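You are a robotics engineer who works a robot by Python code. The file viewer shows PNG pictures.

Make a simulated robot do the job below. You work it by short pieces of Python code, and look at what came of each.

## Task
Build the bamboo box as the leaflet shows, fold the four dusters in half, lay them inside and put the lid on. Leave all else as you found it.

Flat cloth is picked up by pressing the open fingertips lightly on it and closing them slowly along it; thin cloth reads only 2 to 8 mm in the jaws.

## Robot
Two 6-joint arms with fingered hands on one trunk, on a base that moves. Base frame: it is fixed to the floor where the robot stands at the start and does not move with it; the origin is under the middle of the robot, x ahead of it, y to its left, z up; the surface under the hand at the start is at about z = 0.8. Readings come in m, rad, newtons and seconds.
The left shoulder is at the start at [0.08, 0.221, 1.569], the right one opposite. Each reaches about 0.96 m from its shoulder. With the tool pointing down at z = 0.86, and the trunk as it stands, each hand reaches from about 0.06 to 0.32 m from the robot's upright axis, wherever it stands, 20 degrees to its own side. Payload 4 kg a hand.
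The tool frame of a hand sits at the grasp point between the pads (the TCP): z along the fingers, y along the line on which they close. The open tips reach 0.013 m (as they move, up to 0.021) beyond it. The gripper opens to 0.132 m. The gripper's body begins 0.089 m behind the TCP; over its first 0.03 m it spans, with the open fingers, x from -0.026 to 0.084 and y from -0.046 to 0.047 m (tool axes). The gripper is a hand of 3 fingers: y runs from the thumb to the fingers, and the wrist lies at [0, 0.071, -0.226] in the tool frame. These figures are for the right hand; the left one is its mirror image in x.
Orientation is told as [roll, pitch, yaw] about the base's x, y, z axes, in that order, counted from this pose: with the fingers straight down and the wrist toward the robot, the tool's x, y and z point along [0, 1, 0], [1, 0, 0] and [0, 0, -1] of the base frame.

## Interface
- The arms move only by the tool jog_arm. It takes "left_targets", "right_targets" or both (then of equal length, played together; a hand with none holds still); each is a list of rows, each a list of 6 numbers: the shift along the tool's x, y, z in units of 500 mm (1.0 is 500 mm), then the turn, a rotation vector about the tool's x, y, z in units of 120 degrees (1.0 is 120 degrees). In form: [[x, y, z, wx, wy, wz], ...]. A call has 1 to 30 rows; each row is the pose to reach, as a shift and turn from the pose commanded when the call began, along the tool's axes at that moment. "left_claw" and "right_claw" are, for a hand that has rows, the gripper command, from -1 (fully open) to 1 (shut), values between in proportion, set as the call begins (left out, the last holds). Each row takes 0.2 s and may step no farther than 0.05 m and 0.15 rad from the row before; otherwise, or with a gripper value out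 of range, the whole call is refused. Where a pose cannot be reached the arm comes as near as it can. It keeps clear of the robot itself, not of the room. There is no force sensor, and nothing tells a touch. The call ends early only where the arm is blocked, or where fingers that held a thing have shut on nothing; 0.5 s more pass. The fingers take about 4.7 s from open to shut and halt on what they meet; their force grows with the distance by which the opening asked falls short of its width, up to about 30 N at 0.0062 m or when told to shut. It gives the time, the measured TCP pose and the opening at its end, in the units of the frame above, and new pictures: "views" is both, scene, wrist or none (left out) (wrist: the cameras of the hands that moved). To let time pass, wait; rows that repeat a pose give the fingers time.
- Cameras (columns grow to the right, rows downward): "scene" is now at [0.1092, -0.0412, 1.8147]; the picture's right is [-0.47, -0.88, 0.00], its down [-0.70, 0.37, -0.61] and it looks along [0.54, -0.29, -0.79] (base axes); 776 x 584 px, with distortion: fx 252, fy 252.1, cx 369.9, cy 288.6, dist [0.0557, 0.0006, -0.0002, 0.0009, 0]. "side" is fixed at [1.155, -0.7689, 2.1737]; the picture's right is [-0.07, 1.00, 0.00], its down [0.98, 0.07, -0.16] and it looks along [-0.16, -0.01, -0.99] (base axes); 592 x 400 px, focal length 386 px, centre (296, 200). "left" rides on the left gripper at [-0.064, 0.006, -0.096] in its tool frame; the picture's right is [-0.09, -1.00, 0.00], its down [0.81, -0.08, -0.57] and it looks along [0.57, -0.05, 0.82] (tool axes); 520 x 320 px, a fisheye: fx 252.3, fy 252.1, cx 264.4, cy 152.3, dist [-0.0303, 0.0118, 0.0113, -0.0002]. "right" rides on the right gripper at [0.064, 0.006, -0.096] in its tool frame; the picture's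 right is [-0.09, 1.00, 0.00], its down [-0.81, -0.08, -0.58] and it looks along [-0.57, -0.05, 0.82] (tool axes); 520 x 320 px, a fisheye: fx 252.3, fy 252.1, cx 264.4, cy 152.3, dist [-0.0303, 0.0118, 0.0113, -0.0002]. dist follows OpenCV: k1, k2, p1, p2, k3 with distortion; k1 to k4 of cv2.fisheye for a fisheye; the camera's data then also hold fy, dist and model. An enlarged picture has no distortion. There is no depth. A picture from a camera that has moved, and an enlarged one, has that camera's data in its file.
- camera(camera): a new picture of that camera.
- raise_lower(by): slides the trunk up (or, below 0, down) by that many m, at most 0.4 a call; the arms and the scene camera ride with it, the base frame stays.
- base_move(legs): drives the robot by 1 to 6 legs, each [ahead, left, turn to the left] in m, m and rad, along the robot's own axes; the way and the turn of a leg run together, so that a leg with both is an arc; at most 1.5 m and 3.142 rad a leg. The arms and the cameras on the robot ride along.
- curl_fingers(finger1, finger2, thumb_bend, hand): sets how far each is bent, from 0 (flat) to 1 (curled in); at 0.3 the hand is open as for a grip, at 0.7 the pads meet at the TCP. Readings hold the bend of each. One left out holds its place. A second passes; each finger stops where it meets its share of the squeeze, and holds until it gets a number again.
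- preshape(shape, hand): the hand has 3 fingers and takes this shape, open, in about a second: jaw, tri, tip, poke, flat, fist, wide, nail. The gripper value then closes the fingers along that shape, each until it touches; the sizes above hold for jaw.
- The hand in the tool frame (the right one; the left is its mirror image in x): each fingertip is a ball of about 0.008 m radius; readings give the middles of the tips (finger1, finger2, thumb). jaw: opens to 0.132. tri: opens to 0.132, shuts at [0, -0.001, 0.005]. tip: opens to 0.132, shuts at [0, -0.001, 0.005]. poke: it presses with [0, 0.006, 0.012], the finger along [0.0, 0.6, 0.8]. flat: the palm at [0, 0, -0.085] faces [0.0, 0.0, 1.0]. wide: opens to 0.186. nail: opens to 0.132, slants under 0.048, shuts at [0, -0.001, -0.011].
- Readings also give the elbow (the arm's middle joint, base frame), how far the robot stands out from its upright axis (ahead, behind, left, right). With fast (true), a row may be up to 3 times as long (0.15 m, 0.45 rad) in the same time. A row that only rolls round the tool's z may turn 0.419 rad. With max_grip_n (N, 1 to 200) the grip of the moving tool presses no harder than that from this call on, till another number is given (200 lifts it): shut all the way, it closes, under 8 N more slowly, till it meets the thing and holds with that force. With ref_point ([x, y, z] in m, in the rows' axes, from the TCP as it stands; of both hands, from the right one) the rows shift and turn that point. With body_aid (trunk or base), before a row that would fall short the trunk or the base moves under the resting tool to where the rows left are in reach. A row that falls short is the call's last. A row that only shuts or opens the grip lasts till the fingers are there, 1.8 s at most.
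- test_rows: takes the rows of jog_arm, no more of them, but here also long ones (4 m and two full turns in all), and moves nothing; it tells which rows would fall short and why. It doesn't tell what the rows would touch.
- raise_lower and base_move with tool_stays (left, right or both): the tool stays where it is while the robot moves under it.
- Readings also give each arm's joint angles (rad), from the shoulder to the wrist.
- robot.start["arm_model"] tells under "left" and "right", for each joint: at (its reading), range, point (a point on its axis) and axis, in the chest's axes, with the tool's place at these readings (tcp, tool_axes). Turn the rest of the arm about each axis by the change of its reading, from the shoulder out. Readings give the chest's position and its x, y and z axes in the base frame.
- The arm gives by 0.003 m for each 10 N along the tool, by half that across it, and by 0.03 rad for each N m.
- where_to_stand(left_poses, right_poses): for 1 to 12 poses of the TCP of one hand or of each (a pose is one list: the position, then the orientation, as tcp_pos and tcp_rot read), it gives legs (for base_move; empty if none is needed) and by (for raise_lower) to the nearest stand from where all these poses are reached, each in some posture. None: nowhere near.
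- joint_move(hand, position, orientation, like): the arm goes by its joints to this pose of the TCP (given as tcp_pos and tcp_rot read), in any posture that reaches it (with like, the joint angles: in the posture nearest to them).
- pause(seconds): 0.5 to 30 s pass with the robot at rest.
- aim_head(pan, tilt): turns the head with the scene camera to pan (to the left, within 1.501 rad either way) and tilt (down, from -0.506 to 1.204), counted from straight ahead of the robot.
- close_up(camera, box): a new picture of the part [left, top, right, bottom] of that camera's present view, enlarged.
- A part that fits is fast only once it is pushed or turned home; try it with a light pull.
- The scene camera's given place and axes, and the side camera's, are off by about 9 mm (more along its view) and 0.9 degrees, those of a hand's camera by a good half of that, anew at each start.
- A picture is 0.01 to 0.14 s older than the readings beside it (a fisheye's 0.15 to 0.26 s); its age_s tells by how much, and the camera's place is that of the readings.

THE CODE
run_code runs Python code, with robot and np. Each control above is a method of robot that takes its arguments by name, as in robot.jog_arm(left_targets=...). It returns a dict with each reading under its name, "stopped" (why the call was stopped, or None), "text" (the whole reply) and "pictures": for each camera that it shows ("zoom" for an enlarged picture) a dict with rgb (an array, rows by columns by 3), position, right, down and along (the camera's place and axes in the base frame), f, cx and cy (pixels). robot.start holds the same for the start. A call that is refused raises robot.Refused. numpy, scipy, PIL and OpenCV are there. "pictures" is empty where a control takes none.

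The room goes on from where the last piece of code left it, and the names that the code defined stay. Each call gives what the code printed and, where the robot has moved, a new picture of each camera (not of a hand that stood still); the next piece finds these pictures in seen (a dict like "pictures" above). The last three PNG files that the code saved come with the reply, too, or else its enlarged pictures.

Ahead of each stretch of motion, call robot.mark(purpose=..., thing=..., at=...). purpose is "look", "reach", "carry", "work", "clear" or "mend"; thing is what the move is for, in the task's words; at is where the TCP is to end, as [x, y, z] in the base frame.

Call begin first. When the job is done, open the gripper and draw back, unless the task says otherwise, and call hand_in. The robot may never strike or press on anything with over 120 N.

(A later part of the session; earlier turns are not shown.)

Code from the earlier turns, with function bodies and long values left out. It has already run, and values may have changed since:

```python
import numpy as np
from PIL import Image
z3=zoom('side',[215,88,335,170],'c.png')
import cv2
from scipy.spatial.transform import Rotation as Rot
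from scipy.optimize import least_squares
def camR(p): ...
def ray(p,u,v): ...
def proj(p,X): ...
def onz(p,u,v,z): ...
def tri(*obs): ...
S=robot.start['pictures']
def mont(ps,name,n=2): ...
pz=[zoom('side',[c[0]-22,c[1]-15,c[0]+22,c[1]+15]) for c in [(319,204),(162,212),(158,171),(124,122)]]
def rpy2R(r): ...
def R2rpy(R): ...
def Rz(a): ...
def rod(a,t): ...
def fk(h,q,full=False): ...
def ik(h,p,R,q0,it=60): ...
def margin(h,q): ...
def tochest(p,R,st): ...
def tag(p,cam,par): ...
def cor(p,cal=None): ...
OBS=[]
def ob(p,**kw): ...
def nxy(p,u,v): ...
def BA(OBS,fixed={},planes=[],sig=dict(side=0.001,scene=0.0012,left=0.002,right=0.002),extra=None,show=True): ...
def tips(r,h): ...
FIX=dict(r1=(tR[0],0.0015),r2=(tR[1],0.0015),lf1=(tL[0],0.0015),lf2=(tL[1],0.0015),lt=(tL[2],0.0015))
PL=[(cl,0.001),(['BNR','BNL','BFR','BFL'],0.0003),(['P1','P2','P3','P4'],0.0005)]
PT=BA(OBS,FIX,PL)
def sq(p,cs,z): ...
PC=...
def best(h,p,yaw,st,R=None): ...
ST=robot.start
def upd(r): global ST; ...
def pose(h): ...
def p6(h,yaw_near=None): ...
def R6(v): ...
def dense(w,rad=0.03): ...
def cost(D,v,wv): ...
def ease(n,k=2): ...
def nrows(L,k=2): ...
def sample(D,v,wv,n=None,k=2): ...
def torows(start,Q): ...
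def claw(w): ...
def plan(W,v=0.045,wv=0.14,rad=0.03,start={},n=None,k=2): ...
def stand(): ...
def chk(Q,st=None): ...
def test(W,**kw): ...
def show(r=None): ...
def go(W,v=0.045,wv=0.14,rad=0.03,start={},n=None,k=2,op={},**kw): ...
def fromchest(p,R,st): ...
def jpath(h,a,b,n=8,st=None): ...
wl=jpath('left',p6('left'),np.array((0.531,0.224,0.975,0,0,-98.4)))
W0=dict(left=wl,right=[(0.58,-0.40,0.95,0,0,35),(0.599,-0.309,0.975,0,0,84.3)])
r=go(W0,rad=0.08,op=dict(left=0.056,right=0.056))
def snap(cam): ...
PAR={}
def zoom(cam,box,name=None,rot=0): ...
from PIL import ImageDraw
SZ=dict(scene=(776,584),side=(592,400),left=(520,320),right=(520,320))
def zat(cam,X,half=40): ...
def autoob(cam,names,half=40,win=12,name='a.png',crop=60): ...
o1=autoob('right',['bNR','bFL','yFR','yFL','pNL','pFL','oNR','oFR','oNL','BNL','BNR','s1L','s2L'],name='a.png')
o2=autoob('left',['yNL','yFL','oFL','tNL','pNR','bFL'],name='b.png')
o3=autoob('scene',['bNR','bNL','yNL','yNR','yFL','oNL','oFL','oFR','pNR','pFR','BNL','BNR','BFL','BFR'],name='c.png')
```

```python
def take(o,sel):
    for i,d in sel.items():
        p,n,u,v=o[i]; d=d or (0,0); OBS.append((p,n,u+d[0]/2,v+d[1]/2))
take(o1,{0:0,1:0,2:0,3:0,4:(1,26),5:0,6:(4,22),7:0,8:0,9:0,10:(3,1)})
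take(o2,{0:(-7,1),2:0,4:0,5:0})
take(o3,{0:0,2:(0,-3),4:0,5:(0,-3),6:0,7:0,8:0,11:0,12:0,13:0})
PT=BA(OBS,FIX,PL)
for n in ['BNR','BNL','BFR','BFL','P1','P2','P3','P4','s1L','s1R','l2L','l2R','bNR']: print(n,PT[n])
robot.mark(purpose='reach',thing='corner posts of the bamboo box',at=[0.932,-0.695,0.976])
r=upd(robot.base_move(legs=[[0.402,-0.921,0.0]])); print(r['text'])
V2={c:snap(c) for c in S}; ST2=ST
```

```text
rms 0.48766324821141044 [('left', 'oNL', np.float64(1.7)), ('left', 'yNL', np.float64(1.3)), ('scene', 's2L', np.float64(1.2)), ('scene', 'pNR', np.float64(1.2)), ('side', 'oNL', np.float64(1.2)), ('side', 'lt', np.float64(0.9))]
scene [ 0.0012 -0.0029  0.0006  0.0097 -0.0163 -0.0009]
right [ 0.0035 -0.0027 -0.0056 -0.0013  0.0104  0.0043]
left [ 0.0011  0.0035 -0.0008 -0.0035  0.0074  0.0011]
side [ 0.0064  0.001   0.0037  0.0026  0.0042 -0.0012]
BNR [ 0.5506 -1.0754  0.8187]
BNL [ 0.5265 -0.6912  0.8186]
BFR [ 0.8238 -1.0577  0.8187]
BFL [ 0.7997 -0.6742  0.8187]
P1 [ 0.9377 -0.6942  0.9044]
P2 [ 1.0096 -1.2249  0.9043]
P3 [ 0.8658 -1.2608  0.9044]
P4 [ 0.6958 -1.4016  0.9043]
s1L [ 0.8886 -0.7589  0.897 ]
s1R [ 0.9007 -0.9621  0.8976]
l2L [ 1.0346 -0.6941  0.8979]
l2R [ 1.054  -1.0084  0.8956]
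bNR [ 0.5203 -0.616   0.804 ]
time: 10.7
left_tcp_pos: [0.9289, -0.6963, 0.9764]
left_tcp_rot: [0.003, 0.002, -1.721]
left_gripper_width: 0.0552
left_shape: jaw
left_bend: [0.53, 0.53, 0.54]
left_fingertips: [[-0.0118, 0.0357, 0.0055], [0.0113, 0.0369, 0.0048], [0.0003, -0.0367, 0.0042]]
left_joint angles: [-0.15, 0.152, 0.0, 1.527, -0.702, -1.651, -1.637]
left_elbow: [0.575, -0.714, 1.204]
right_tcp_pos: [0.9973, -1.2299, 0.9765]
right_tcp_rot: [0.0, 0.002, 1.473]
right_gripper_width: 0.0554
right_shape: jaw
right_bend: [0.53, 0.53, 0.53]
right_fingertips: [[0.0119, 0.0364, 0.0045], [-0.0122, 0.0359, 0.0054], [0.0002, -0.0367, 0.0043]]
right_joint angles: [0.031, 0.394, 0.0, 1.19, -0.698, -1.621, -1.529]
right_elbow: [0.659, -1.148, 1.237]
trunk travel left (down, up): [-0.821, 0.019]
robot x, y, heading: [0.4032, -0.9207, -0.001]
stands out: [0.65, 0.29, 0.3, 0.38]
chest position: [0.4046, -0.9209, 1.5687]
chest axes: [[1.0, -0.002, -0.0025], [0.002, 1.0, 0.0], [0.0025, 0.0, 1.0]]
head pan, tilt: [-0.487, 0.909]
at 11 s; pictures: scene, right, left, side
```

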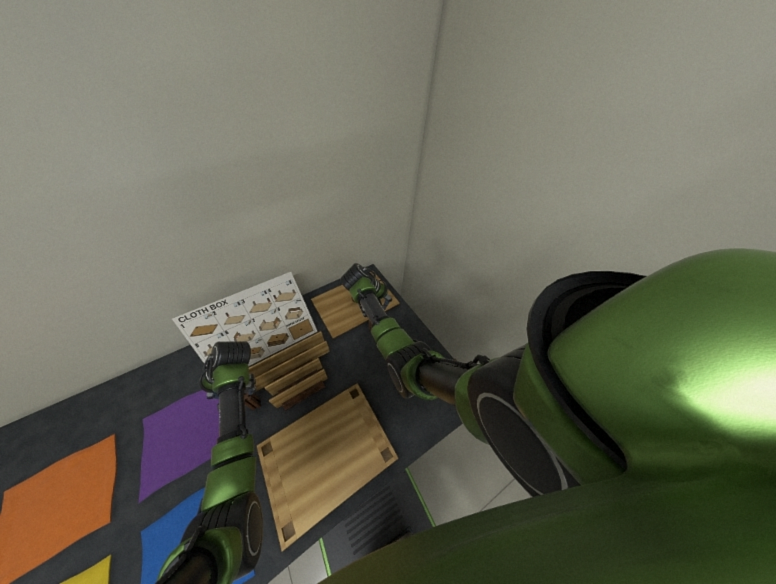

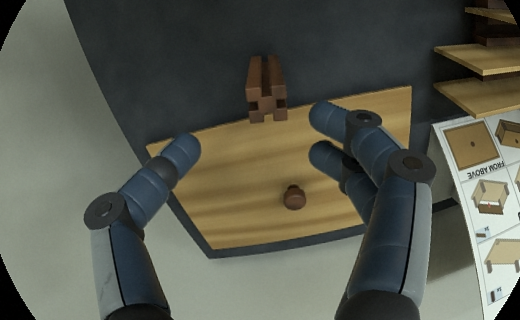

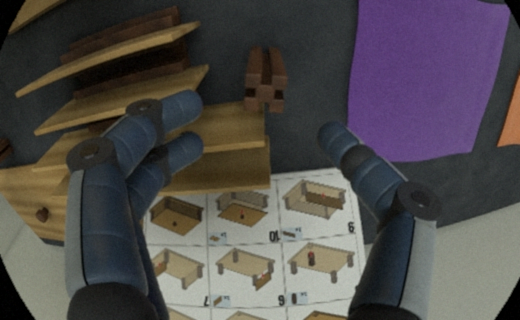

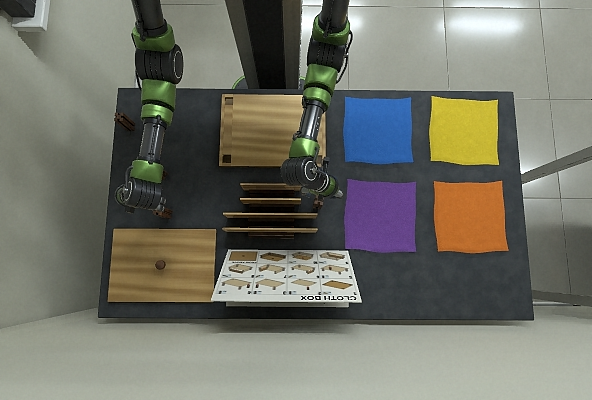

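```python
qL=zoom('left',[222,38,308,124]); qR=zoom('right',[224,46,310,132])
o1=autoob('left',['pNR','pFR','pNL','pFL','s1R','s1L','s2L','s2R'],name='b.png')
o2=autoob('right',['s2R','l1R','l2R'],name='c.png')
o3=autoob('scene',['BNL','BNR','BFL','BFR','oNR','oFR','oFL','pNL','pFL','bFL','yFR','s1R','s2R','l1R','l2R'],name='d.png')
mont([qL,qR],'a.png')
a=Image.open('b.png');b=Image.open('c.png');im=Image.new('RGB',(1200,a.height+b.height));im.paste(a,(0,0));im.paste(b,(0,a.height));im.save('b.png')
Image.open('d.png').save('c.png')
```

```text
pNR outside 279.0049270211775 -0.6333637669370091
at 11 s; pictures: a.png, b.png, c.png
```

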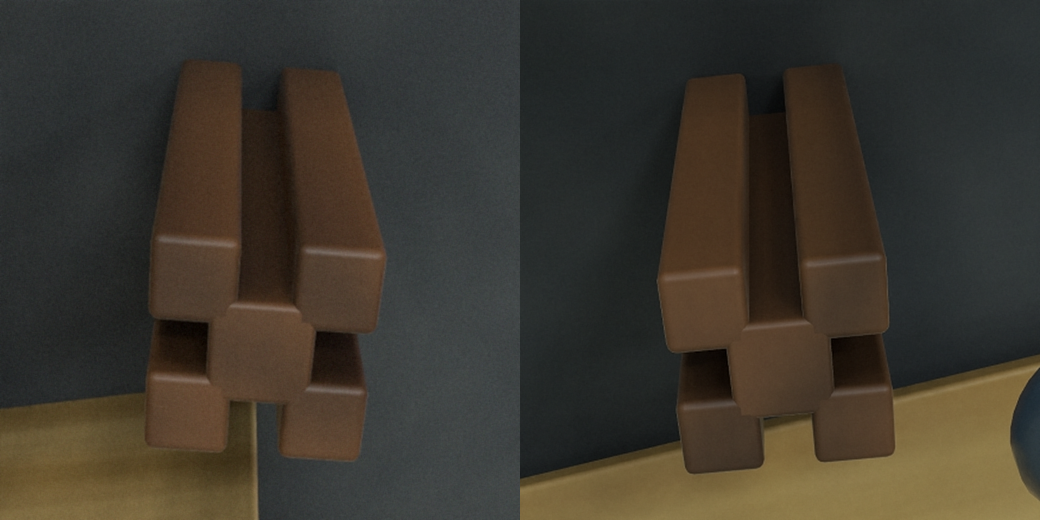

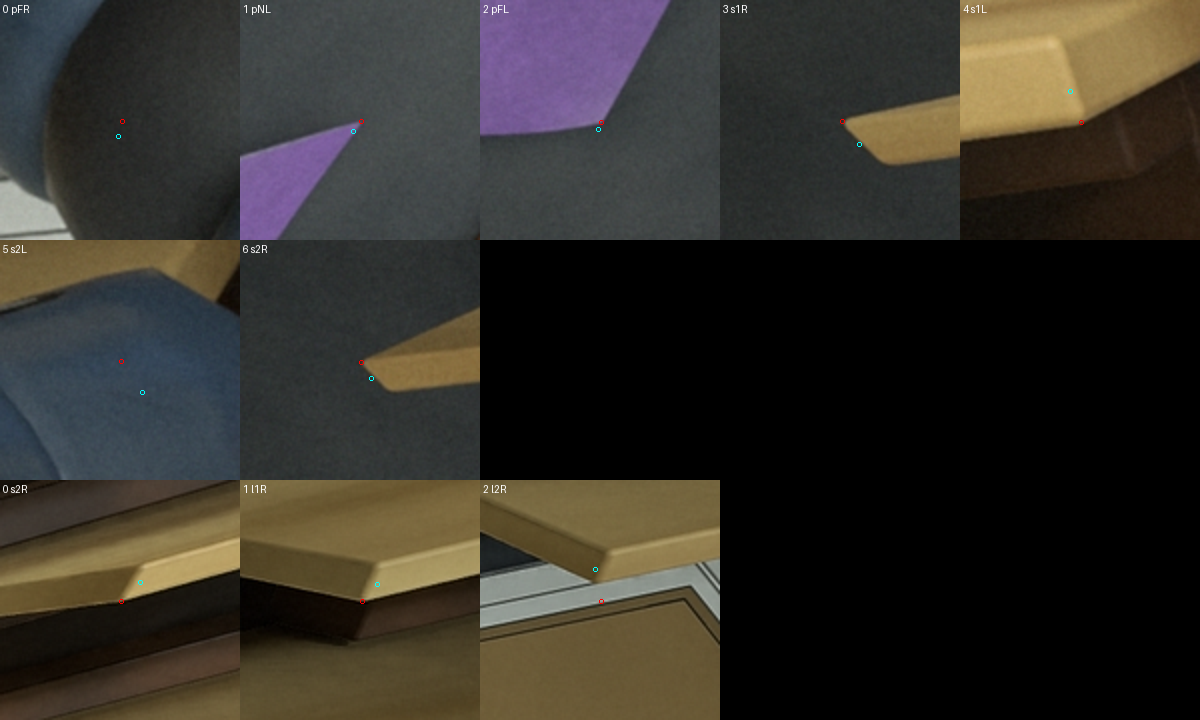

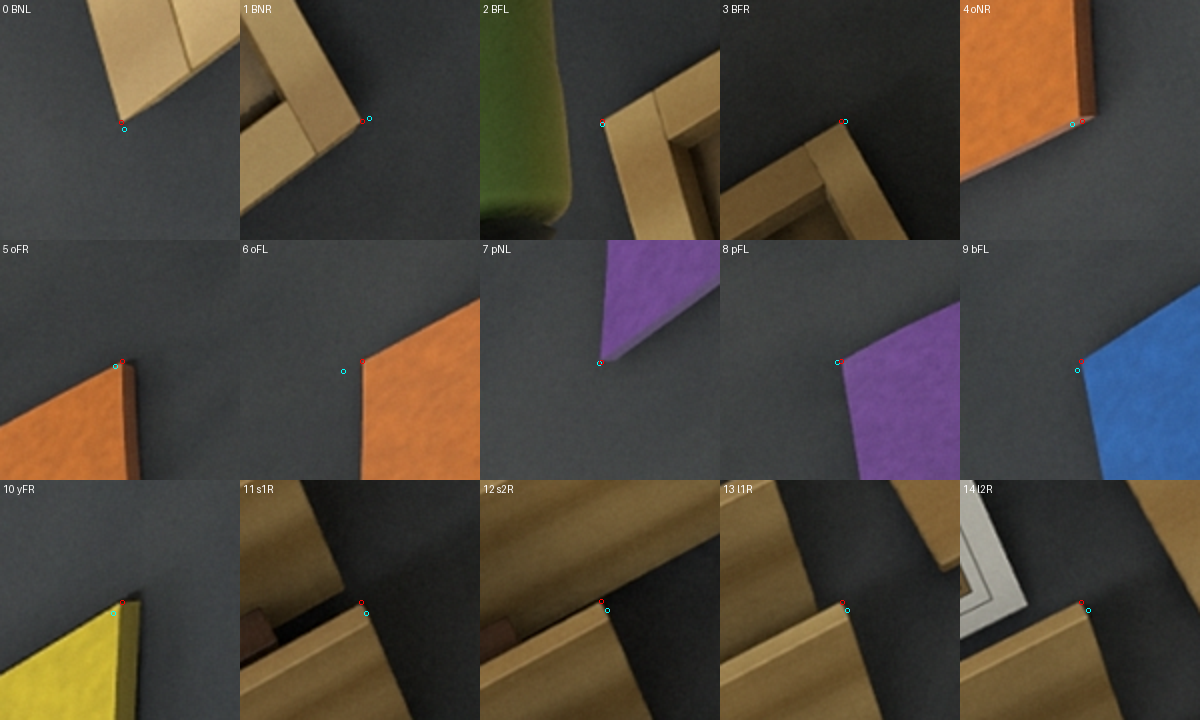

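```python
take(o1,{1:0,2:0,3:(21,21),4:(-12,-43),6:(14,15)})
take(o2,{0:(11,-18),1:(7,-19),2:(2,-35)})
take(o3,{0:0,1:0,2:0,3:0,4:(-4,-4),5:0,6:0,7:0,8:0,9:0,10:0,11:(4,6),12:(3,6),13:(3,6),14:(3,6)})
ob(qL,P1=(262,352)); ob(qR,P2=(261,370))
PT=BA(OBS,FIX,PL)
for n in ['BNR','BNL','BFR','BFL','P1','P2','P3','P4','s1L','s1R','s2L','s2R','l1L','l1R','l2L','l2R','bNR']: print(n,PT[n])
zp=PT['P1'][2]; zb_=PT['BNR'][2]
print(sq(qL,[(151,237),(387,253),(362,463),(144,448)],zp),sq(qR,[(136,274),(367,253),(375,455),(165,474)],zp))
for p,c in zip(pz,PC): print(sq(p,c,zp))
for c in [[(52,45),(92,45),(91,84),(50,83)],[(486,49),(526,49),(526,88),(486,87)],[(41,324),(83,324),(81,365),(39,365)],[(486,328),(527,328),(528,370),(486,369)]]: print(sq(z3,c,zb_))
# post height from front face
for p,top,bot in [(qL,(151,237),(183,60)),(qR,(136,274),(168,78))]:
    T=onz(cor(p),*top,zp); d=ray(cor(p),*bot); o=cor(p)['position']; t=np.dot((T-o)[:2],d[:2])/np.dot(d[:2],d[:2]); print('bottom',o+t*d,T)
```

```text
rms 0.48516063992750663 [('left', 'oNL', np.float64(1.8)), ('scene', 'pNR', np.float64(1.3)), ('left', 'yNL', np.float64(1.2)), ('scene', 's2L', np.float64(1.1)), ('side', 'oNL', np.float64(1.1)), ('scene', 'tNL', np.float64(1.1))]
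scene [ 0.0037 -0.0026  0.0002  0.0096 -0.0182 -0.0005]
right [ 0.0037 -0.0024 -0.0054  0.0001  0.0102  0.0046]
left [ 0.0014  0.0037 -0.0005 -0.0033  0.0068  0.002 ]
side [ 0.0056  0.0008  0.0048  0.0026  0.0049 -0.0013]
BNR [ 0.5503 -1.0745  0.8182]
BNL [ 0.5264 -0.6912  0.8182]
BFR [ 0.8234 -1.0571  0.8183]
BFL [ 0.7994 -0.674   0.8183]
P1 [ 0.9368 -0.6941  0.9028]
P2 [ 1.0085 -1.2249  0.9027]
P3 [ 0.8655 -1.2607  0.9029]
P4 [ 0.6954 -1.4014  0.9028]
s1L [ 0.8881 -0.7586  0.8967]
s1R [ 0.9008 -0.962   0.8969]
s2L [ 0.9382 -0.7551  0.8964]
s2R [ 0.9507 -0.9594  0.8965]
l1L [ 0.9847 -0.697   0.8966]
l1R [ 1.0038 -1.0111  0.8962]
l2L [ 1.0343 -0.6939  0.8975]
l2R [ 1.0537 -1.0078  0.8959]
bNR [ 0.5203 -0.6159  0.8038]
(array([ 0.9371, -0.6943,  0.9028]), np.float64(-7.367444236564522), array([0.0298, 0.0294, 0.0303, 0.0292])) (array([ 1.0082, -1.2249,  0.9028]), np.float64(-5.584987652581239), array([0.0299, 0.0292, 0.0298, 0.0294]))
(array([ 0.9367, -0.694 ,  0.9028]), np.float64(-8.092782065925606), array([0.0286, 0.0287, 0.0293, 0.0286]))
(array([ 1.0086, -1.2246,  0.9028]), np.float64(-5.345029067552816), array([0.0293, 0.0288, 0.0302, 0.029 ]))
(array([ 0.8654, -1.2606,  0.9028]), np.float64(-31.980166607963298), array([0.0293, 0.0281, 0.0293, 0.0288]))
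(array([ 0.6952, -1.4013,  0.9028]), np.float64(3.2744480849751465), array([0.0292, 0.0291, 0.0299, 0.0286]))
(array([ 0.575 , -1.0464,  0.8182]), np.float64(3.4785894169852956), array([0.0304, 0.0314, 0.0311, 0.0306]))
(array([ 0.5543, -0.7165,  0.8182]), np.float64(3.431844547082648), array([0.0305, 0.0314, 0.0304, 0.0306]))
(array([ 0.7946, -1.0322,  0.8182]), np.float64(3.5440284407619296), array([0.0311, 0.0314, 0.031 , 0.0314]))
(array([ 0.7742, -0.7026,  0.8182]), np.float64(3.7865032451971645), array([0.0305, 0.0321, 0.0311, 0.0314]))
bottom [ 0.9207 -0.7071  0.798 ] [ 0.9207 -0.7072  0.9028]
bottom [ 0.9922 -1.238   0.7997] [ 0.9921 -1.2383  0.9028]
at 11 s; pictures: none, as the robot has not moved
```

```python
def intool(h,p,u,v,x):
    P,R=pose(h); c=cor(p); o=R.T@(c['position']-P); d=R.T@ray(c,u,v); return o+d*(x-o[0])/d[0]
zt=zoom('right',[70,90,250,270]); zf=zoom('right',[290,80,470,260]); mont([zt,zf],'a.png')
for uv in [(186,148),(160,177),(116,212),(130,300)]: print(intool('right',V2['right'],*uv,0))
for uv in [(325,117),(360,128),(400,175),(390,290)]: print(intool('right',V2['right'],*uv,0.012))
print(proj(cor(zt),tips(ST,'right')),proj(cor(zf),tips(ST,'right')))
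```

```text
[ 0.     -0.0374  0.0073]
[ 0.     -0.045  -0.0157]
[ 0.     -0.0603 -0.0381]
[ 0.     -0.0385 -0.0763]
[0.012  0.0343 0.0055]
[ 0.012   0.0479 -0.0069]
[ 0.012   0.0525 -0.0403]
[ 0.012   0.0339 -0.0799]
[[681.2514 104.6174]
 [672.9985 185.4744]
 [387.2113 171.8693]] [[  78.9114  138.0288]
 [  70.9652  215.8815]
 [-204.2033  202.7819]]
at 11 s; pictures: a.png
```

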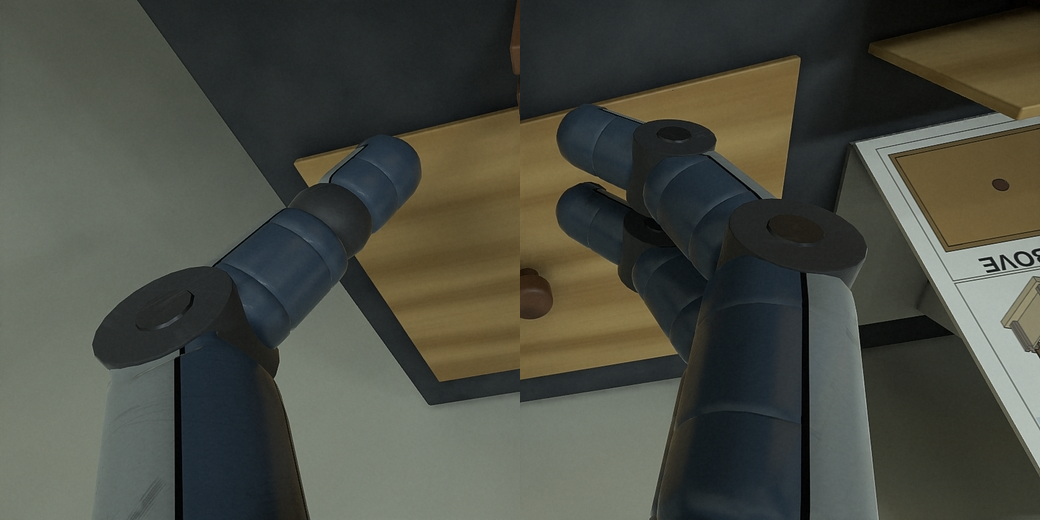

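```python
robot.mark(purpose='reach',thing='first two corner posts',at=[0.937,-0.694,0.882])
r=go(dict(left=[(0.937,-0.6942,0.935,0,0,-97.6),(0.937,-0.6942,0.882,0,0,-97.6)],right=[(1.0084,-1.2249,0.935,0,0,84.5),(1.0084,-1.2249,0.882,0,0,84.5)]),v=0.025,op=dict(left=0.044,right=0.046))
show()
snap('left');snap('right')
qL=zoom('left',[170,30,360,220]); qR=zoom('right',[170,30,360,220]); mont([qL,qR],'a.png')
```

```text
left 6 rows -> [  0.9373  -0.6949   0.8819   0.       0.1146 -97.6893] err mm [ 0.3 -0.7 -0.1] w 0.0429
right 6 rows -> [ 1.0082 -1.2252  0.8816  0.1146  0.1146 84.3967] err mm [-0.2 -0.3 -0.4] w 0.0451
t 12.5 stopped None
left [ 0.9373 -0.6949  0.8819] [  0.     0.11 -97.69] w 0.0429 q [-0.143, 0.222, 0.0, 1.157, -0.709, -1.429, -1.436]
right [ 1.0082 -1.2252  0.8816] [ 0.11  0.11 84.4 ] w 0.0451 q [0.021, 0.545, 0.0, 0.656, -0.721, -1.335, -1.272]
at 12 s; pictures: scene, right, left, side, a.png
```

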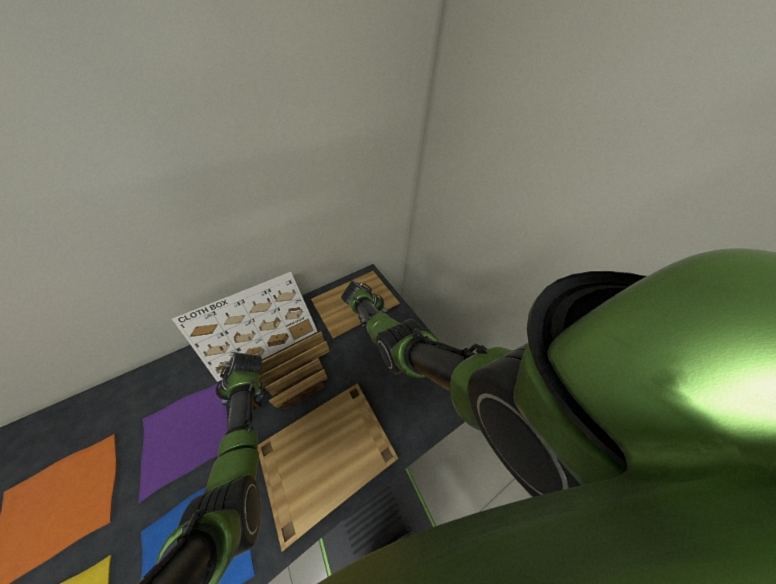

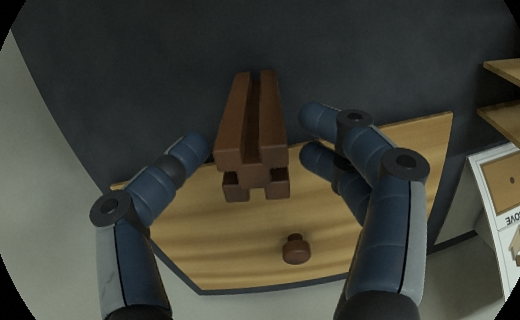

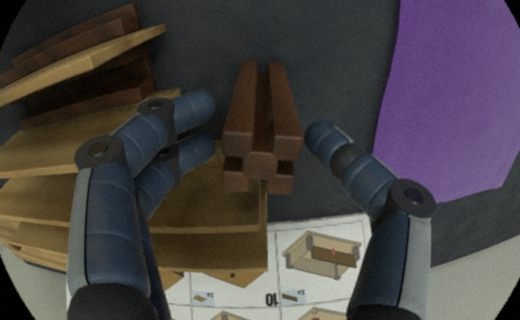

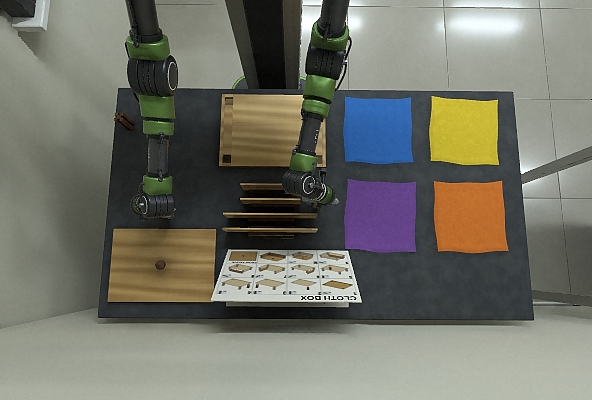

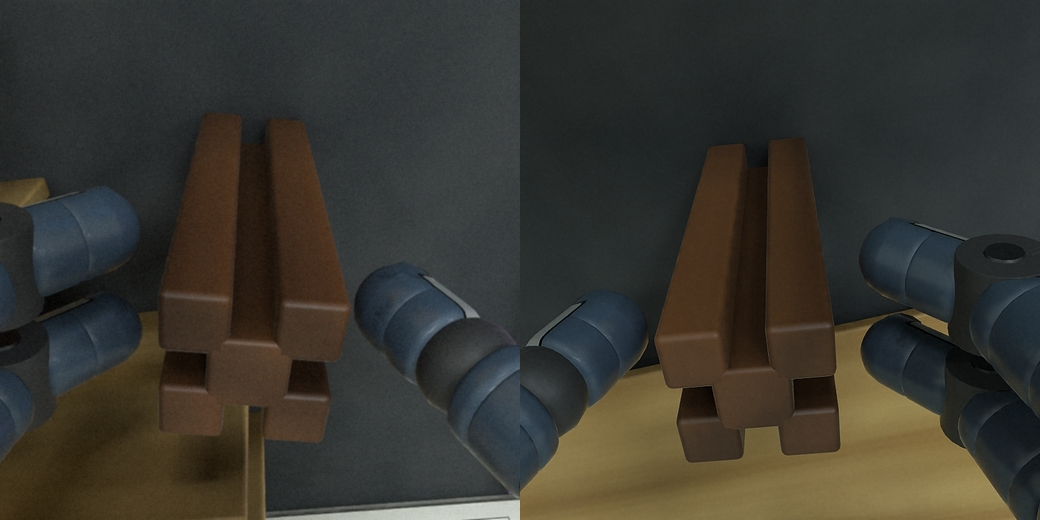

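```python
from scipy.ndimage import map_coordinates
def edgefit(views,model,x0,prior,ranges=(12,6,3,2),step=4,name=None,verbose=True,minmag=1.0):
    # model(x)-> list (per view) of arrays of segments (n,2,3) in world
    x0=np.array(x0,float); x=x0.copy(); C=[cor(p) for p in views]
    G=[cv2.GaussianBlur(cv2.cvtColor(p['rgb'],cv2.COLOR_RGB2LAB).astype(np.float32),(0,0),1.0) for p in views]
    for rg in ranges:
        M=[]
        for c,g,segs in zip(C,G,model(x)):
            m=[]
            for si,sg in enumerate(segs):
                a,b=proj(c,sg); L=np.linalg.norm(b-a)
                if L<4: continue
                nrm=np.array([-(b-a)[1],(b-a)[0]])/L; tg=(b-a)/L
                N=int(min(25,max(2,L/step))); t=(np.arange(N)+0.5)/N
                P=a+(b-a)*t[:,None]; ok=(P[:,0]>rg+2)&(P[:,0]<g.shape[1]-rg-3)&(P[:,1]>rg+2)&(P[:,1]<g.shape[0]-rg-3)
                s=np.arange(-rg-1,rg+1.01,0.5)
                for p_ in P[ok]:
                    pr=0
                    for o in(-1.5,0,1.5):
                        q=p_+o*tg+s[:,None]*nrm; pr=pr+np.array([map_coordinates(g[...,k],[q[:,1],q[:,0]],order=1) for k in range(3)])/3
                    d=np.linalg.norm(pr[:,2:]-pr[:,:-2],axis=0); dw=d*np.exp(-0.5*(s[1:-1]/(1.2*rg))**2); i=int(np.argmax(dw))
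                    if i==0 or i==len(d)-1 or d[i]<minmag: continue
                    den=d[i-1]-2*d[i]+d[i+1]; off=np.clip(0.5*(d[i-1]-d[i+1])/den,-1,1) if den<0 else 0
                    m.append((si,*(p_+(s[1+i]+0.5*off)*nrm)))
            M.append(np.array(m).reshape(-1,3))
        def res(x):
            r=[]
            for c,m,segs in zip(C,M,model(x)):
                if not len(m): continue
                E=proj(c,np.array(segs).reshape(-1,3)).reshape(-1,2,2)[m[:,0].astype(int)]; t=E[:,1]-E[:,0]; t/=np.linalg.norm(t,axis=1)[:,None]
                w=m[:,1:]-E[:,0]; r.append(w[:,0]*t[:,1]-w[:,1]*t[:,0])
            return np.concatenate(r+[(x-x0)/np.array(prior)])
        s_=least_squares(res,x,loss='cauchy',f_scale=max(0.7,rg/4),x_scale=np.array(prior)); x=s_.x
    r=res(x)[:-len(x)]
    if verbose: print('edgefit n',len(r),'med |r| px %.2f'%np.median(abs(r)),'inl %.2f'%np.mean(abs(r)<1.2))
    if name: overlay(views,model(x),name)
    return x
def overlay(views,segl,name,n=2,sc=1):
    ims=[]
    for p,segs in zip(views,segl):
        im=p['rgb'].copy() if sc==1 else cv2.resize(p['rgb'],None,fx=sc,fy=sc,interpolation=cv2.INTER_CUBIC)
        im=np.ascontiguousarray((255*(im/255.)**0.75).astype(np.uint8))
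        for sg in segs:
            a,b=(proj(cor(p),sg)+0.5)*sc-0.5
            if np.abs(np.r_[a,b]).max()<1e4: cv2.line(im,tuple((a*16).astype(int)),tuple((b*16).astype(int)),(0,255,0),1,cv2.LINE_AA,4)
        ims.append(im)
    H=max(i.shape[0] for i in ims);W=max(i.shape[1] for i in ims)
    ims=[np.pad(i,((0,H-i.shape[0]),(0,W-i.shape[1]),(0,0))) for i in ims]
    mont(ims,name,min(n,len(ims)))
PA,PG,PH=0.0149,0.004,0.104
def postsegs(c,R,campos):
    # c: bottom centre, R: post axes
    loc=R.T@(campos-c); k=int(np.round(np.arctan2(loc[1],loc[0])/(np.pi/2))); Rk=R@Rz(k*np.pi/2)
    a,g,H,e=PA,PG,PH,0.002; s=[]
    for sg in(1,-1):
        s+=[[(a-0.0008,sg*a,0.004),(a-0.0008,sg*a,H-0.004)],[(a-0.0008,sg*g,0.012),(a-0.0008,sg*g,H-0.004)],
            [(a-0.0002,sg*(g+e),0.0006),(a-0.0002,sg*(a-e),0.0006)],[(-a+0.0003,sg*(g+e),H-0.0003),(-a+0.0003,sg*(a-e),H-0.0003)],
            [(-a+e,sg*a,H-0.0008),(-g-e,sg*a,H-0.0008)],[(a-e,sg*a,H-0.0008),(g+e,sg*a,H-0.0008)],[(g+0.0003,sg*0.009,H-0.0003),(g+0.0003,sg*(a-e),H-0.0003)]]
    return np.array(s)@Rk.T+c
def postpose(x): return x[:3],Rot.from_rotvec([x[3],x[4],0]).as_matrix()@Rz(x[5])
def fitpost(p,c,yaw,prior=(.003,.003,.002,.02,.02,.05),name=None,ranges=(14,7,3,2),tilt=(0,0)):
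    cp=cor(p)['position']
    x=edgefit([p],lambda x:[postsegs(*postpose(x),cp)],[*c,*tilt,np.radians(yaw)],prior,name=name,ranges=ranges)
    cb,R=postpose(x); print('post bottom',cb,'top',cb+R[:,2]*PH,'tilt',np.degrees(x[3:5]).round(2),'yaw',np.degrees(x[5]).round(2)); return x
xl=fitpost(qL,(0.937,-0.6942,0.799),-7.6,name='a.png'); xr=fitpost(qR,(1.0084,-1.2249,0.799),-5.5,name='b.png')
print(tips(ST,'left'),tips(ST,'right'))
```

```text
edgefit n 171 med |r| px 0.44 inl 0.81
post bottom [ 0.9376 -0.6951  0.7976] top [ 0.9379 -0.6952  0.9016] tilt [0.05 0.17] yaw -7.7
edgefit n 165 med |r| px 0.30 inl 0.79
post bottom [ 1.0087 -1.2257  0.7971] top [ 1.0088 -1.2257  0.9011] tilt [-0.    0.02] yaw -5.25
[[ 0.9221 -0.7231  0.8769]
 [ 0.9453 -0.726   0.8761]
 [ 0.9419 -0.6645  0.8783]] [[ 0.9988 -1.1936  0.8771]
 [ 1.0227 -1.1957  0.8763]
 [ 1.0048 -1.2563  0.8764]]
at 12 s; pictures: a.png, b.png
```

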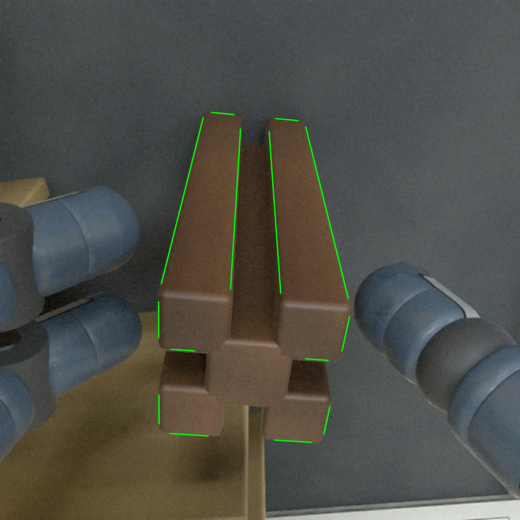

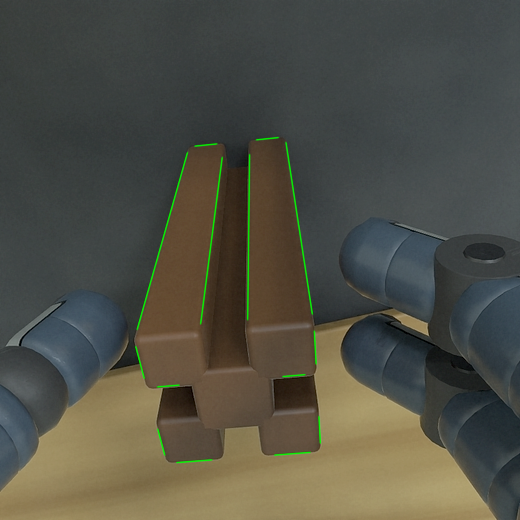

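```python
def grip(hs,w=None,n=1,**kw):
    for h in hs: kw[h+'_targets']=[[0]*6]*n; kw[h+'_claw']=1.0 if w is None else claw(w)
    r=upd(robot.jog_arm(**kw))
    for h in hs: print(h,'w',r[h+'_gripper_width'],p6(h).round(4),r[h+'_fingertips'],r['stopped'])
    return r
robot.mark(purpose='reach',thing='first two corner posts',at=[0.937,-0.694,0.882])
r=grip(['left','right'])
snap('left');snap('right')
qL=zoom('left',[170,30,360,220]); qR=zoom('right',[170,30,360,220])
xl=fitpost(qL,xl[:3],-7.6,name='a.png'); xr=fitpost(qR,xr[:3],-5.5,name='b.png')
```

```text
left w 0.026 [  0.9374  -0.6947   0.8818   0.       0.1146 -97.6893] [[-0.0119, 0.0204, 0.0048], [0.0119, 0.0207, 0.004], [0.0008, -0.0191, 0.0036]] None
right w 0.0275 [ 1.0083 -1.2254  0.8813  0.1146  0.1146 84.3967] [[0.0122, 0.0226, 0.0051], [-0.0127, 0.0211, 0.0047], [0.0003, -0.0182, 0.0014]] None
edgefit n 167 med |r| px 0.36 inl 0.84
post bottom [ 0.9387 -0.6916  0.7991] top [ 0.9391 -0.6973  0.903 ] tilt [3.16 0.22] yaw -7.06
edgefit n 160 med |r| px 0.25 inl 0.81
post bottom [ 1.0085 -1.2292  0.799 ] top [ 1.0091 -1.2237  0.9028] tilt [-3.01  0.33] yaw -5.93
at 14 s; pictures: scene, right, left, side, a.png, b.png
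```

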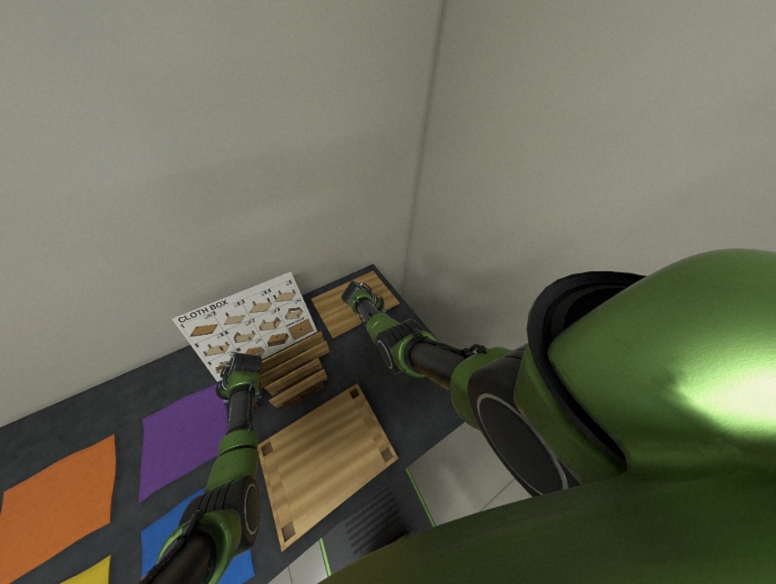

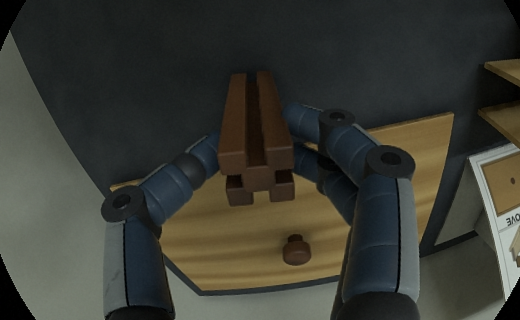

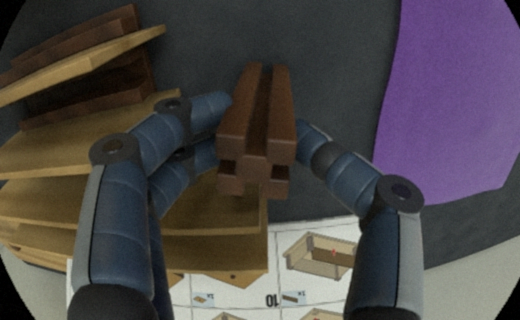

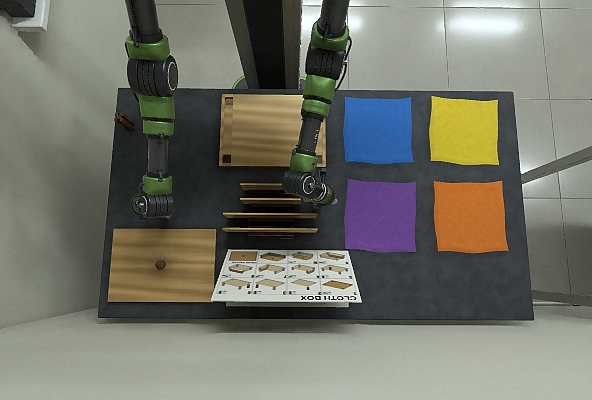

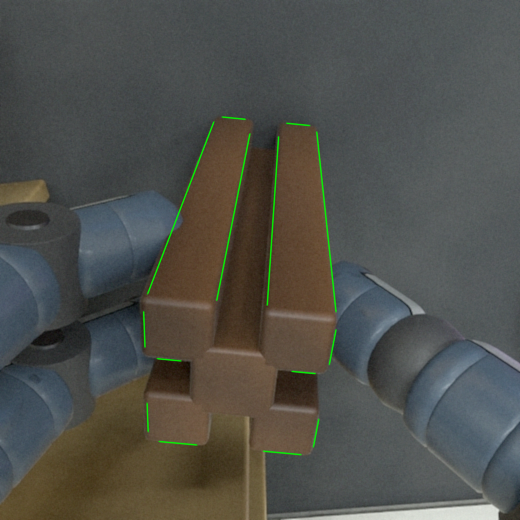

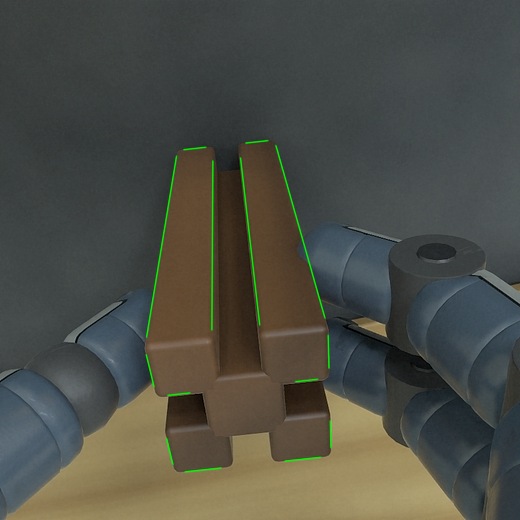

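```python
HELD={}
def sethold(h,c,R):
    P,Rt=pose(h); HELD[h]=(Rt.T@(c-P),Rt.T@R)
def heldpose(h):
    P,Rt=pose(h); return P+Rt@HELD[h][0],Rt@HELD[h][1]
def tcpfor(h,c,R,yn):
    Rt=R@HELD[h][1].T; P=np.array(c)-Rt@HELD[h][0]; e=np.degrees(R2rpy(Rt)); e[2]+=360*round((yn-e[2])/360); return np.r_[P,e]
sethold('left',*postpose(xl)); sethold('right',*postpose(xr))
SOCK=dict(FR=np.array([0.575,-1.0464]),FL=np.array([0.5543,-0.7165]),BR=np.array([0.7946,-1.0322]),BL=np.array([0.7742,-0.7026])); BYAW=np.radians(3.57); ZB=0.818
tl=tcpfor('left',(*SOCK['BL'],ZB+0.016),Rz(BYAW),-87); tr=tcpfor('right',(*SOCK['BR'],ZB+0.016),Rz(BYAW),93)
print(tl,tr)
up=lambda v,d:np.r_[v[:2],v[2]+d,v[3:]]
W=dict(left=[up(p6('left'),0.05),up(tl,0.015),tl],right=[up(p6('right'),0.05),up(tr,0.015),tr])
rows,Q=plan(W,v=0.035); chk(Q); print(robot.test_rows(**rows)['text'])
```

```text
[  0.7723  -0.7015   0.9167   0.6456  -2.9908 -87.0754] [ 0.794  -1.0328  0.9164  0.0825 -2.911  93.8953]
left 12 margins 0.56 0.51 0.46 0.42 0.39 0.37 0.34 0.32 0.31 0.29 0.30 0.32 q [-0.2  -0.23  0.    1.77 -0.63 -1.69 -1.34]
right 12 margins 0.62 0.53 0.46 0.41 0.37 0.33 0.30 0.26 0.22 0.19 0.17 0.20 q [-0.51 -0.09  0.    1.63 -0.59 -1.81 -1.19]
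every row is in reach
left fingertips at the last pose, as now bent (base frame): [[0.761, -0.723, 0.913], [0.785, -0.722, 0.913], [0.771, -0.683, 0.913]]
right fingertips at the last pose, as now bent (base frame): [[0.78, -1.011, 0.913], [0.804, -1.011, 0.913], [0.795, -1.051, 0.914]]
at 14 s; pictures: scene, side
```

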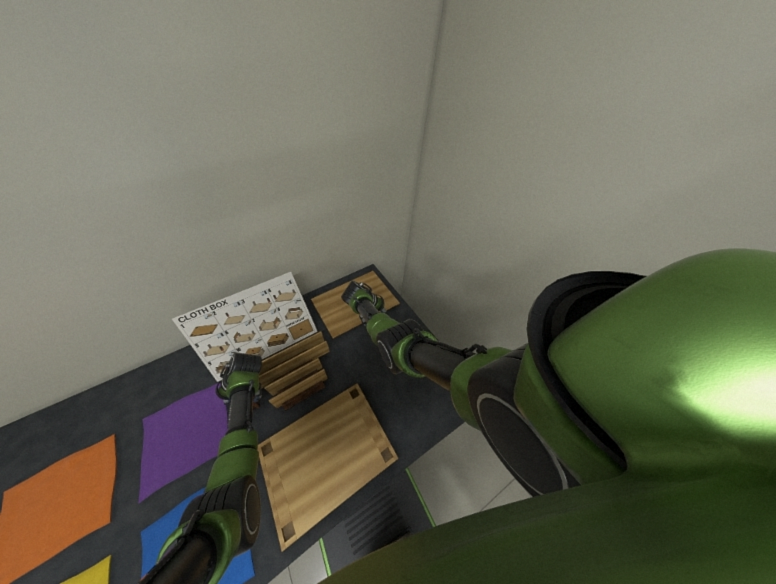

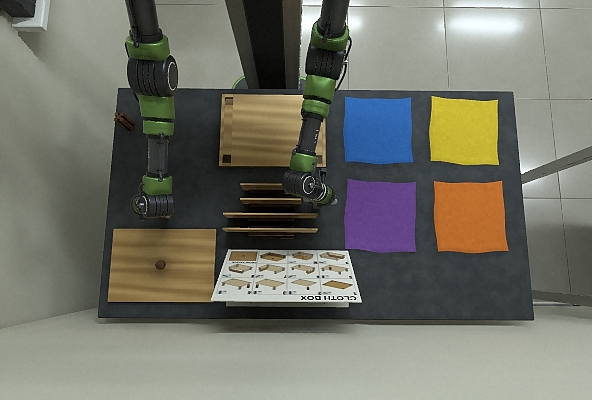

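```python
snap('scene'); snap('side')
def sqsegs(c,yaw,a,b=None,e=0.002):
    b=b or a; s=np.array([[(a,-b+e,0),(a,b-e,0)],[(-a,-b+e,0),(-a,b-e,0)],[(-a+e,b,0),(a-e,b,0)],[(-a+e,-b,0),(a-e,-b,0)]]); return s@Rz(yaw).T+c
SV={k:zat('scene',(*SOCK[k],ZB),32) for k in SOCK}
for k in SOCK:
    x=edgefit([SV[k]],lambda x:[sqsegs(np.r_[x[:2],ZB],x[2],x[3])],[*SOCK[k],BYAW,0.0155],[.003,.003,.01,.001],ranges=(5,3,2),name='s_%s.png'%k)
    print(k,x[:2],np.degrees(x[2]),2*x[3])
mont([np.array(Image.open('s_%s.png'%k))[92:492,188:588] for k in SOCK],'c.png',4)
robot.mark(purpose='carry',thing='first two corner posts to the back sockets',at=list(tl[:3]))
r=go(W,v=0.035)
snap('left');snap('right')
qL=zoom('left',[180,20,350,200]); qR=zoom('right',[180,20,350,200])
def refit(h,p,name=None):
    c,R=heldpose(h); yaw=np.arctan2(R[1,0],R[0,0]); tl_=Rot.from_matrix(R@Rz(-yaw)).as_rotvec()[:2]
    x=fitpost(p,c,np.degrees(yaw),tilt=tl_,name=name); sethold(h,*postpose(x)); return x
xl=refit('left',qL,'a.png'); xr=refit('right',qR,'b.png')
```

```text
edgefit n 84 med |r| px 0.09 inl 1.00
FR [ 0.5755 -1.0457] 3.5940131762464516 0.031115747076280828
edgefit n 100 med |r| px 0.13 inl 1.00
FL [ 0.555  -0.7164] 3.6040801906254254 0.031183700153238476
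edgefit n 65 med |r| px 0.09 inl 1.00
BR [ 0.795 -1.032] 3.5532486830137184 0.030983169655730274
edgefit n 82 med |r| px 0.08 inl 1.00
BL [ 0.7745 -0.7027] 3.5156975891870283 0.031112847921990497
left 12 rows -> [  0.7722  -0.7012   0.9174   0.5157  -3.2086 -86.9177] err mm [-0.1  0.3  0.7] w 0.026
right 12 rows -> [ 0.7933 -1.0324  0.9171  0.     -3.2086 94.0224] err mm [-0.7  0.4  0.7] w 0.0273
edgefit n 167 med |r| px 0.44 inl 0.83
post bottom [ 0.7736 -0.7027  0.8345] top [ 0.7737 -0.7022  0.9385] tilt [-0.29  0.09] yaw 2.89
edgefit n 144 med |r| px 0.31 inl 0.83
post bottom [ 0.7934 -1.0322  0.8354] top [ 0.7937 -1.032   0.9394] tilt [-0.15  0.12] yaw 3.75
at 17 s; pictures: scene, right, left, side, c.png, a.png, b.png
```

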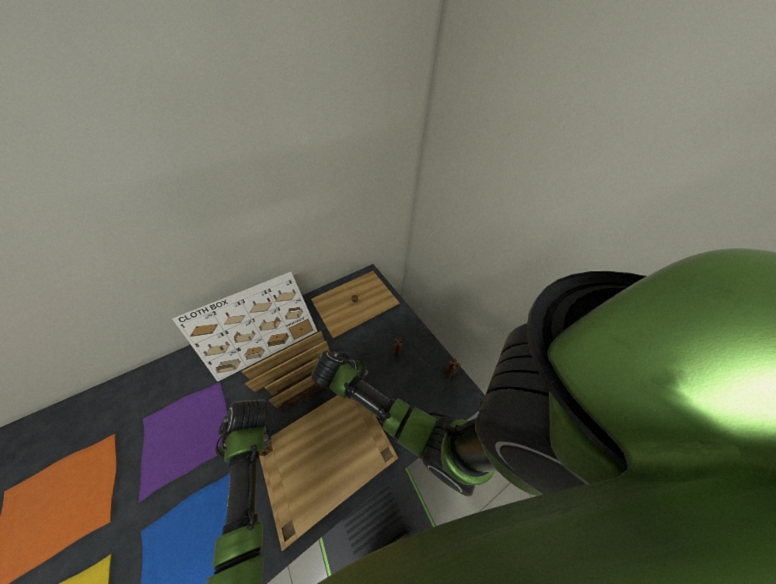

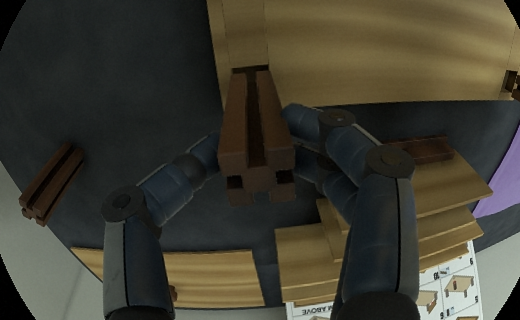

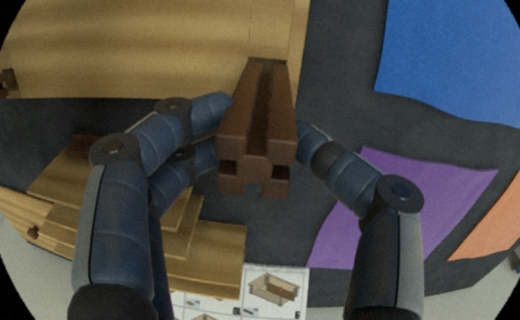

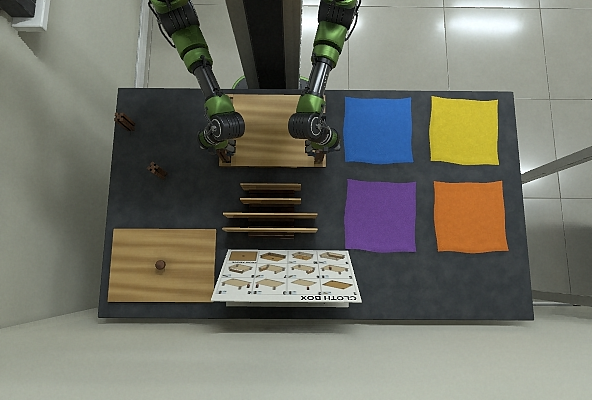

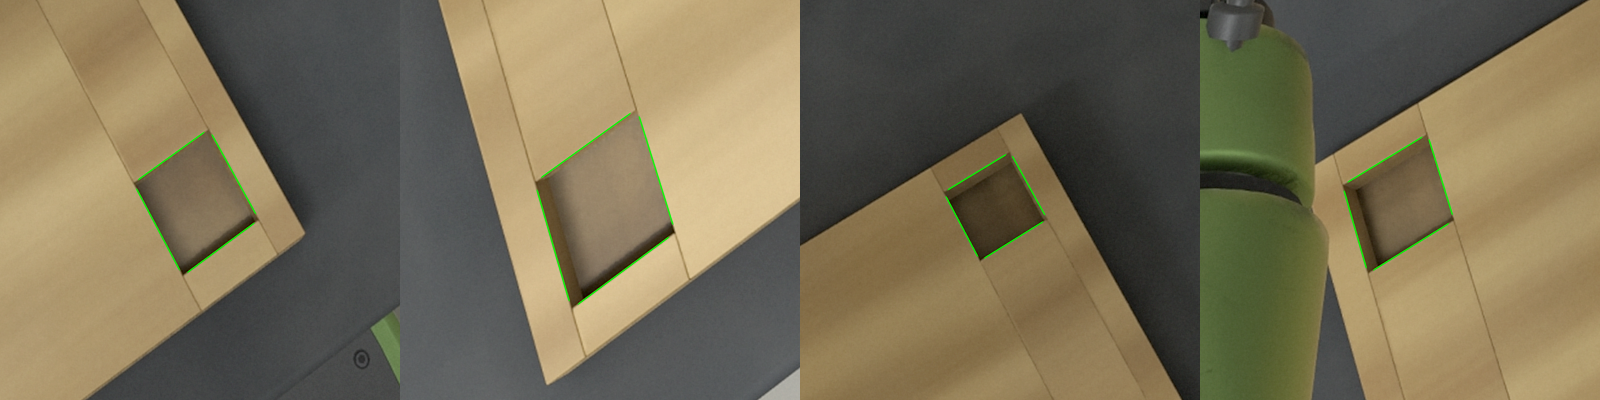

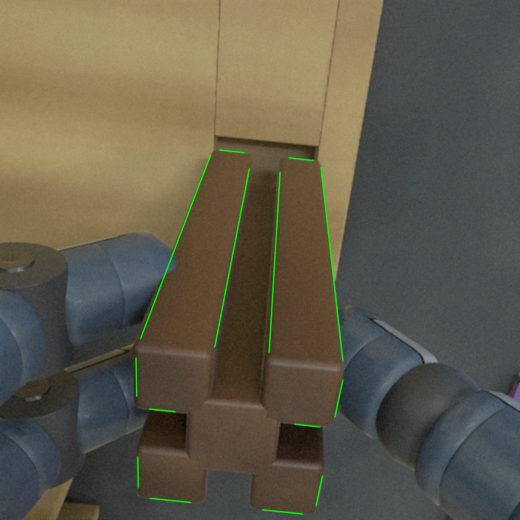

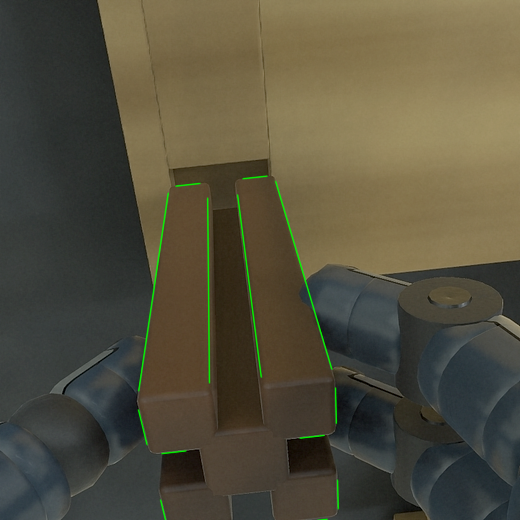

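```python
SOCK=dict(FR=np.array([0.5755,-1.0457]),FL=np.array([0.555,-0.7164]),BR=np.array([0.795,-1.032]),BL=np.array([0.7745,-0.7027]))
SA=0.0155
def socksegs(c,yaw,sy):
    a=SA; s=np.array([[(-a,-a+.002,0),(-a,a-.002,0)],[(-a-0.04,a,0),(-a-.002,a,0)],[(-a-0.04,-a,0),(-a-.002,-a,0)],[(-a-0.04,sy*0.027,0),(0.0,sy*0.027,0)]])
    return s[:3]@Rz(yaw).T+c
sL=zoom('left',[215,15,315,115]); sR=zoom('right',[200,20,300,120])
for p,k,sy,nm in[(sL,'BL',1,'a.png'),(sR,'BR',-1,'b.png')]:
    x=edgefit([p],lambda x:[socksegs(x[:3],x[3],sy)],[*SOCK[k],ZB,BYAW],[.003,.003,.0001,.01],ranges=(12,6,3,2),name=nm,minmag=0.5)
    print(k,x[:3],np.degrees(x[3]),'vs scene',((x[:2]-SOCK[k])*1000).round(2))
snap('side')
def boxsegs(c,R,a,b,H):
    k=[(a,b),(a,-b),(-a,-b),(-a,b)]; s=[]
    for i in range(4): s+=[[(*k[i],0),(*k[(i+1)%4],0)],[(*k[i],H),(*k[(i+1)%4],H)],[(*k[i],0),(*k[i],H)]]
    return np.array(s)@R.T+c
vs=[zat('side',(*SOCK[k],0.84),22) for k in('BR','BL')]
overlay(vs,[np.concatenate([boxsegs(*heldpose(h),PA,PA,PH)[[0,2,5]],sqsegs(np.r_[SOCK[k],ZB],BYAW,SA)[:1]]) for h,k in(('right','BR'),('left','BL'))],'c.png',sc=1.3)
```

```text
edgefit n 69 med |r| px 0.13 inl 1.00
BL [ 0.7749 -0.7033  0.818 ] 3.5351648808705924 vs scene [ 0.44 -0.61]
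edgefit n 74 med |r| px 0.52 inl 0.88
BR [ 0.7944 -1.0319  0.818 ] 4.351043796987438 vs scene [-0.64  0.06]
at 17 s; pictures: a.png, b.png, c.png
```

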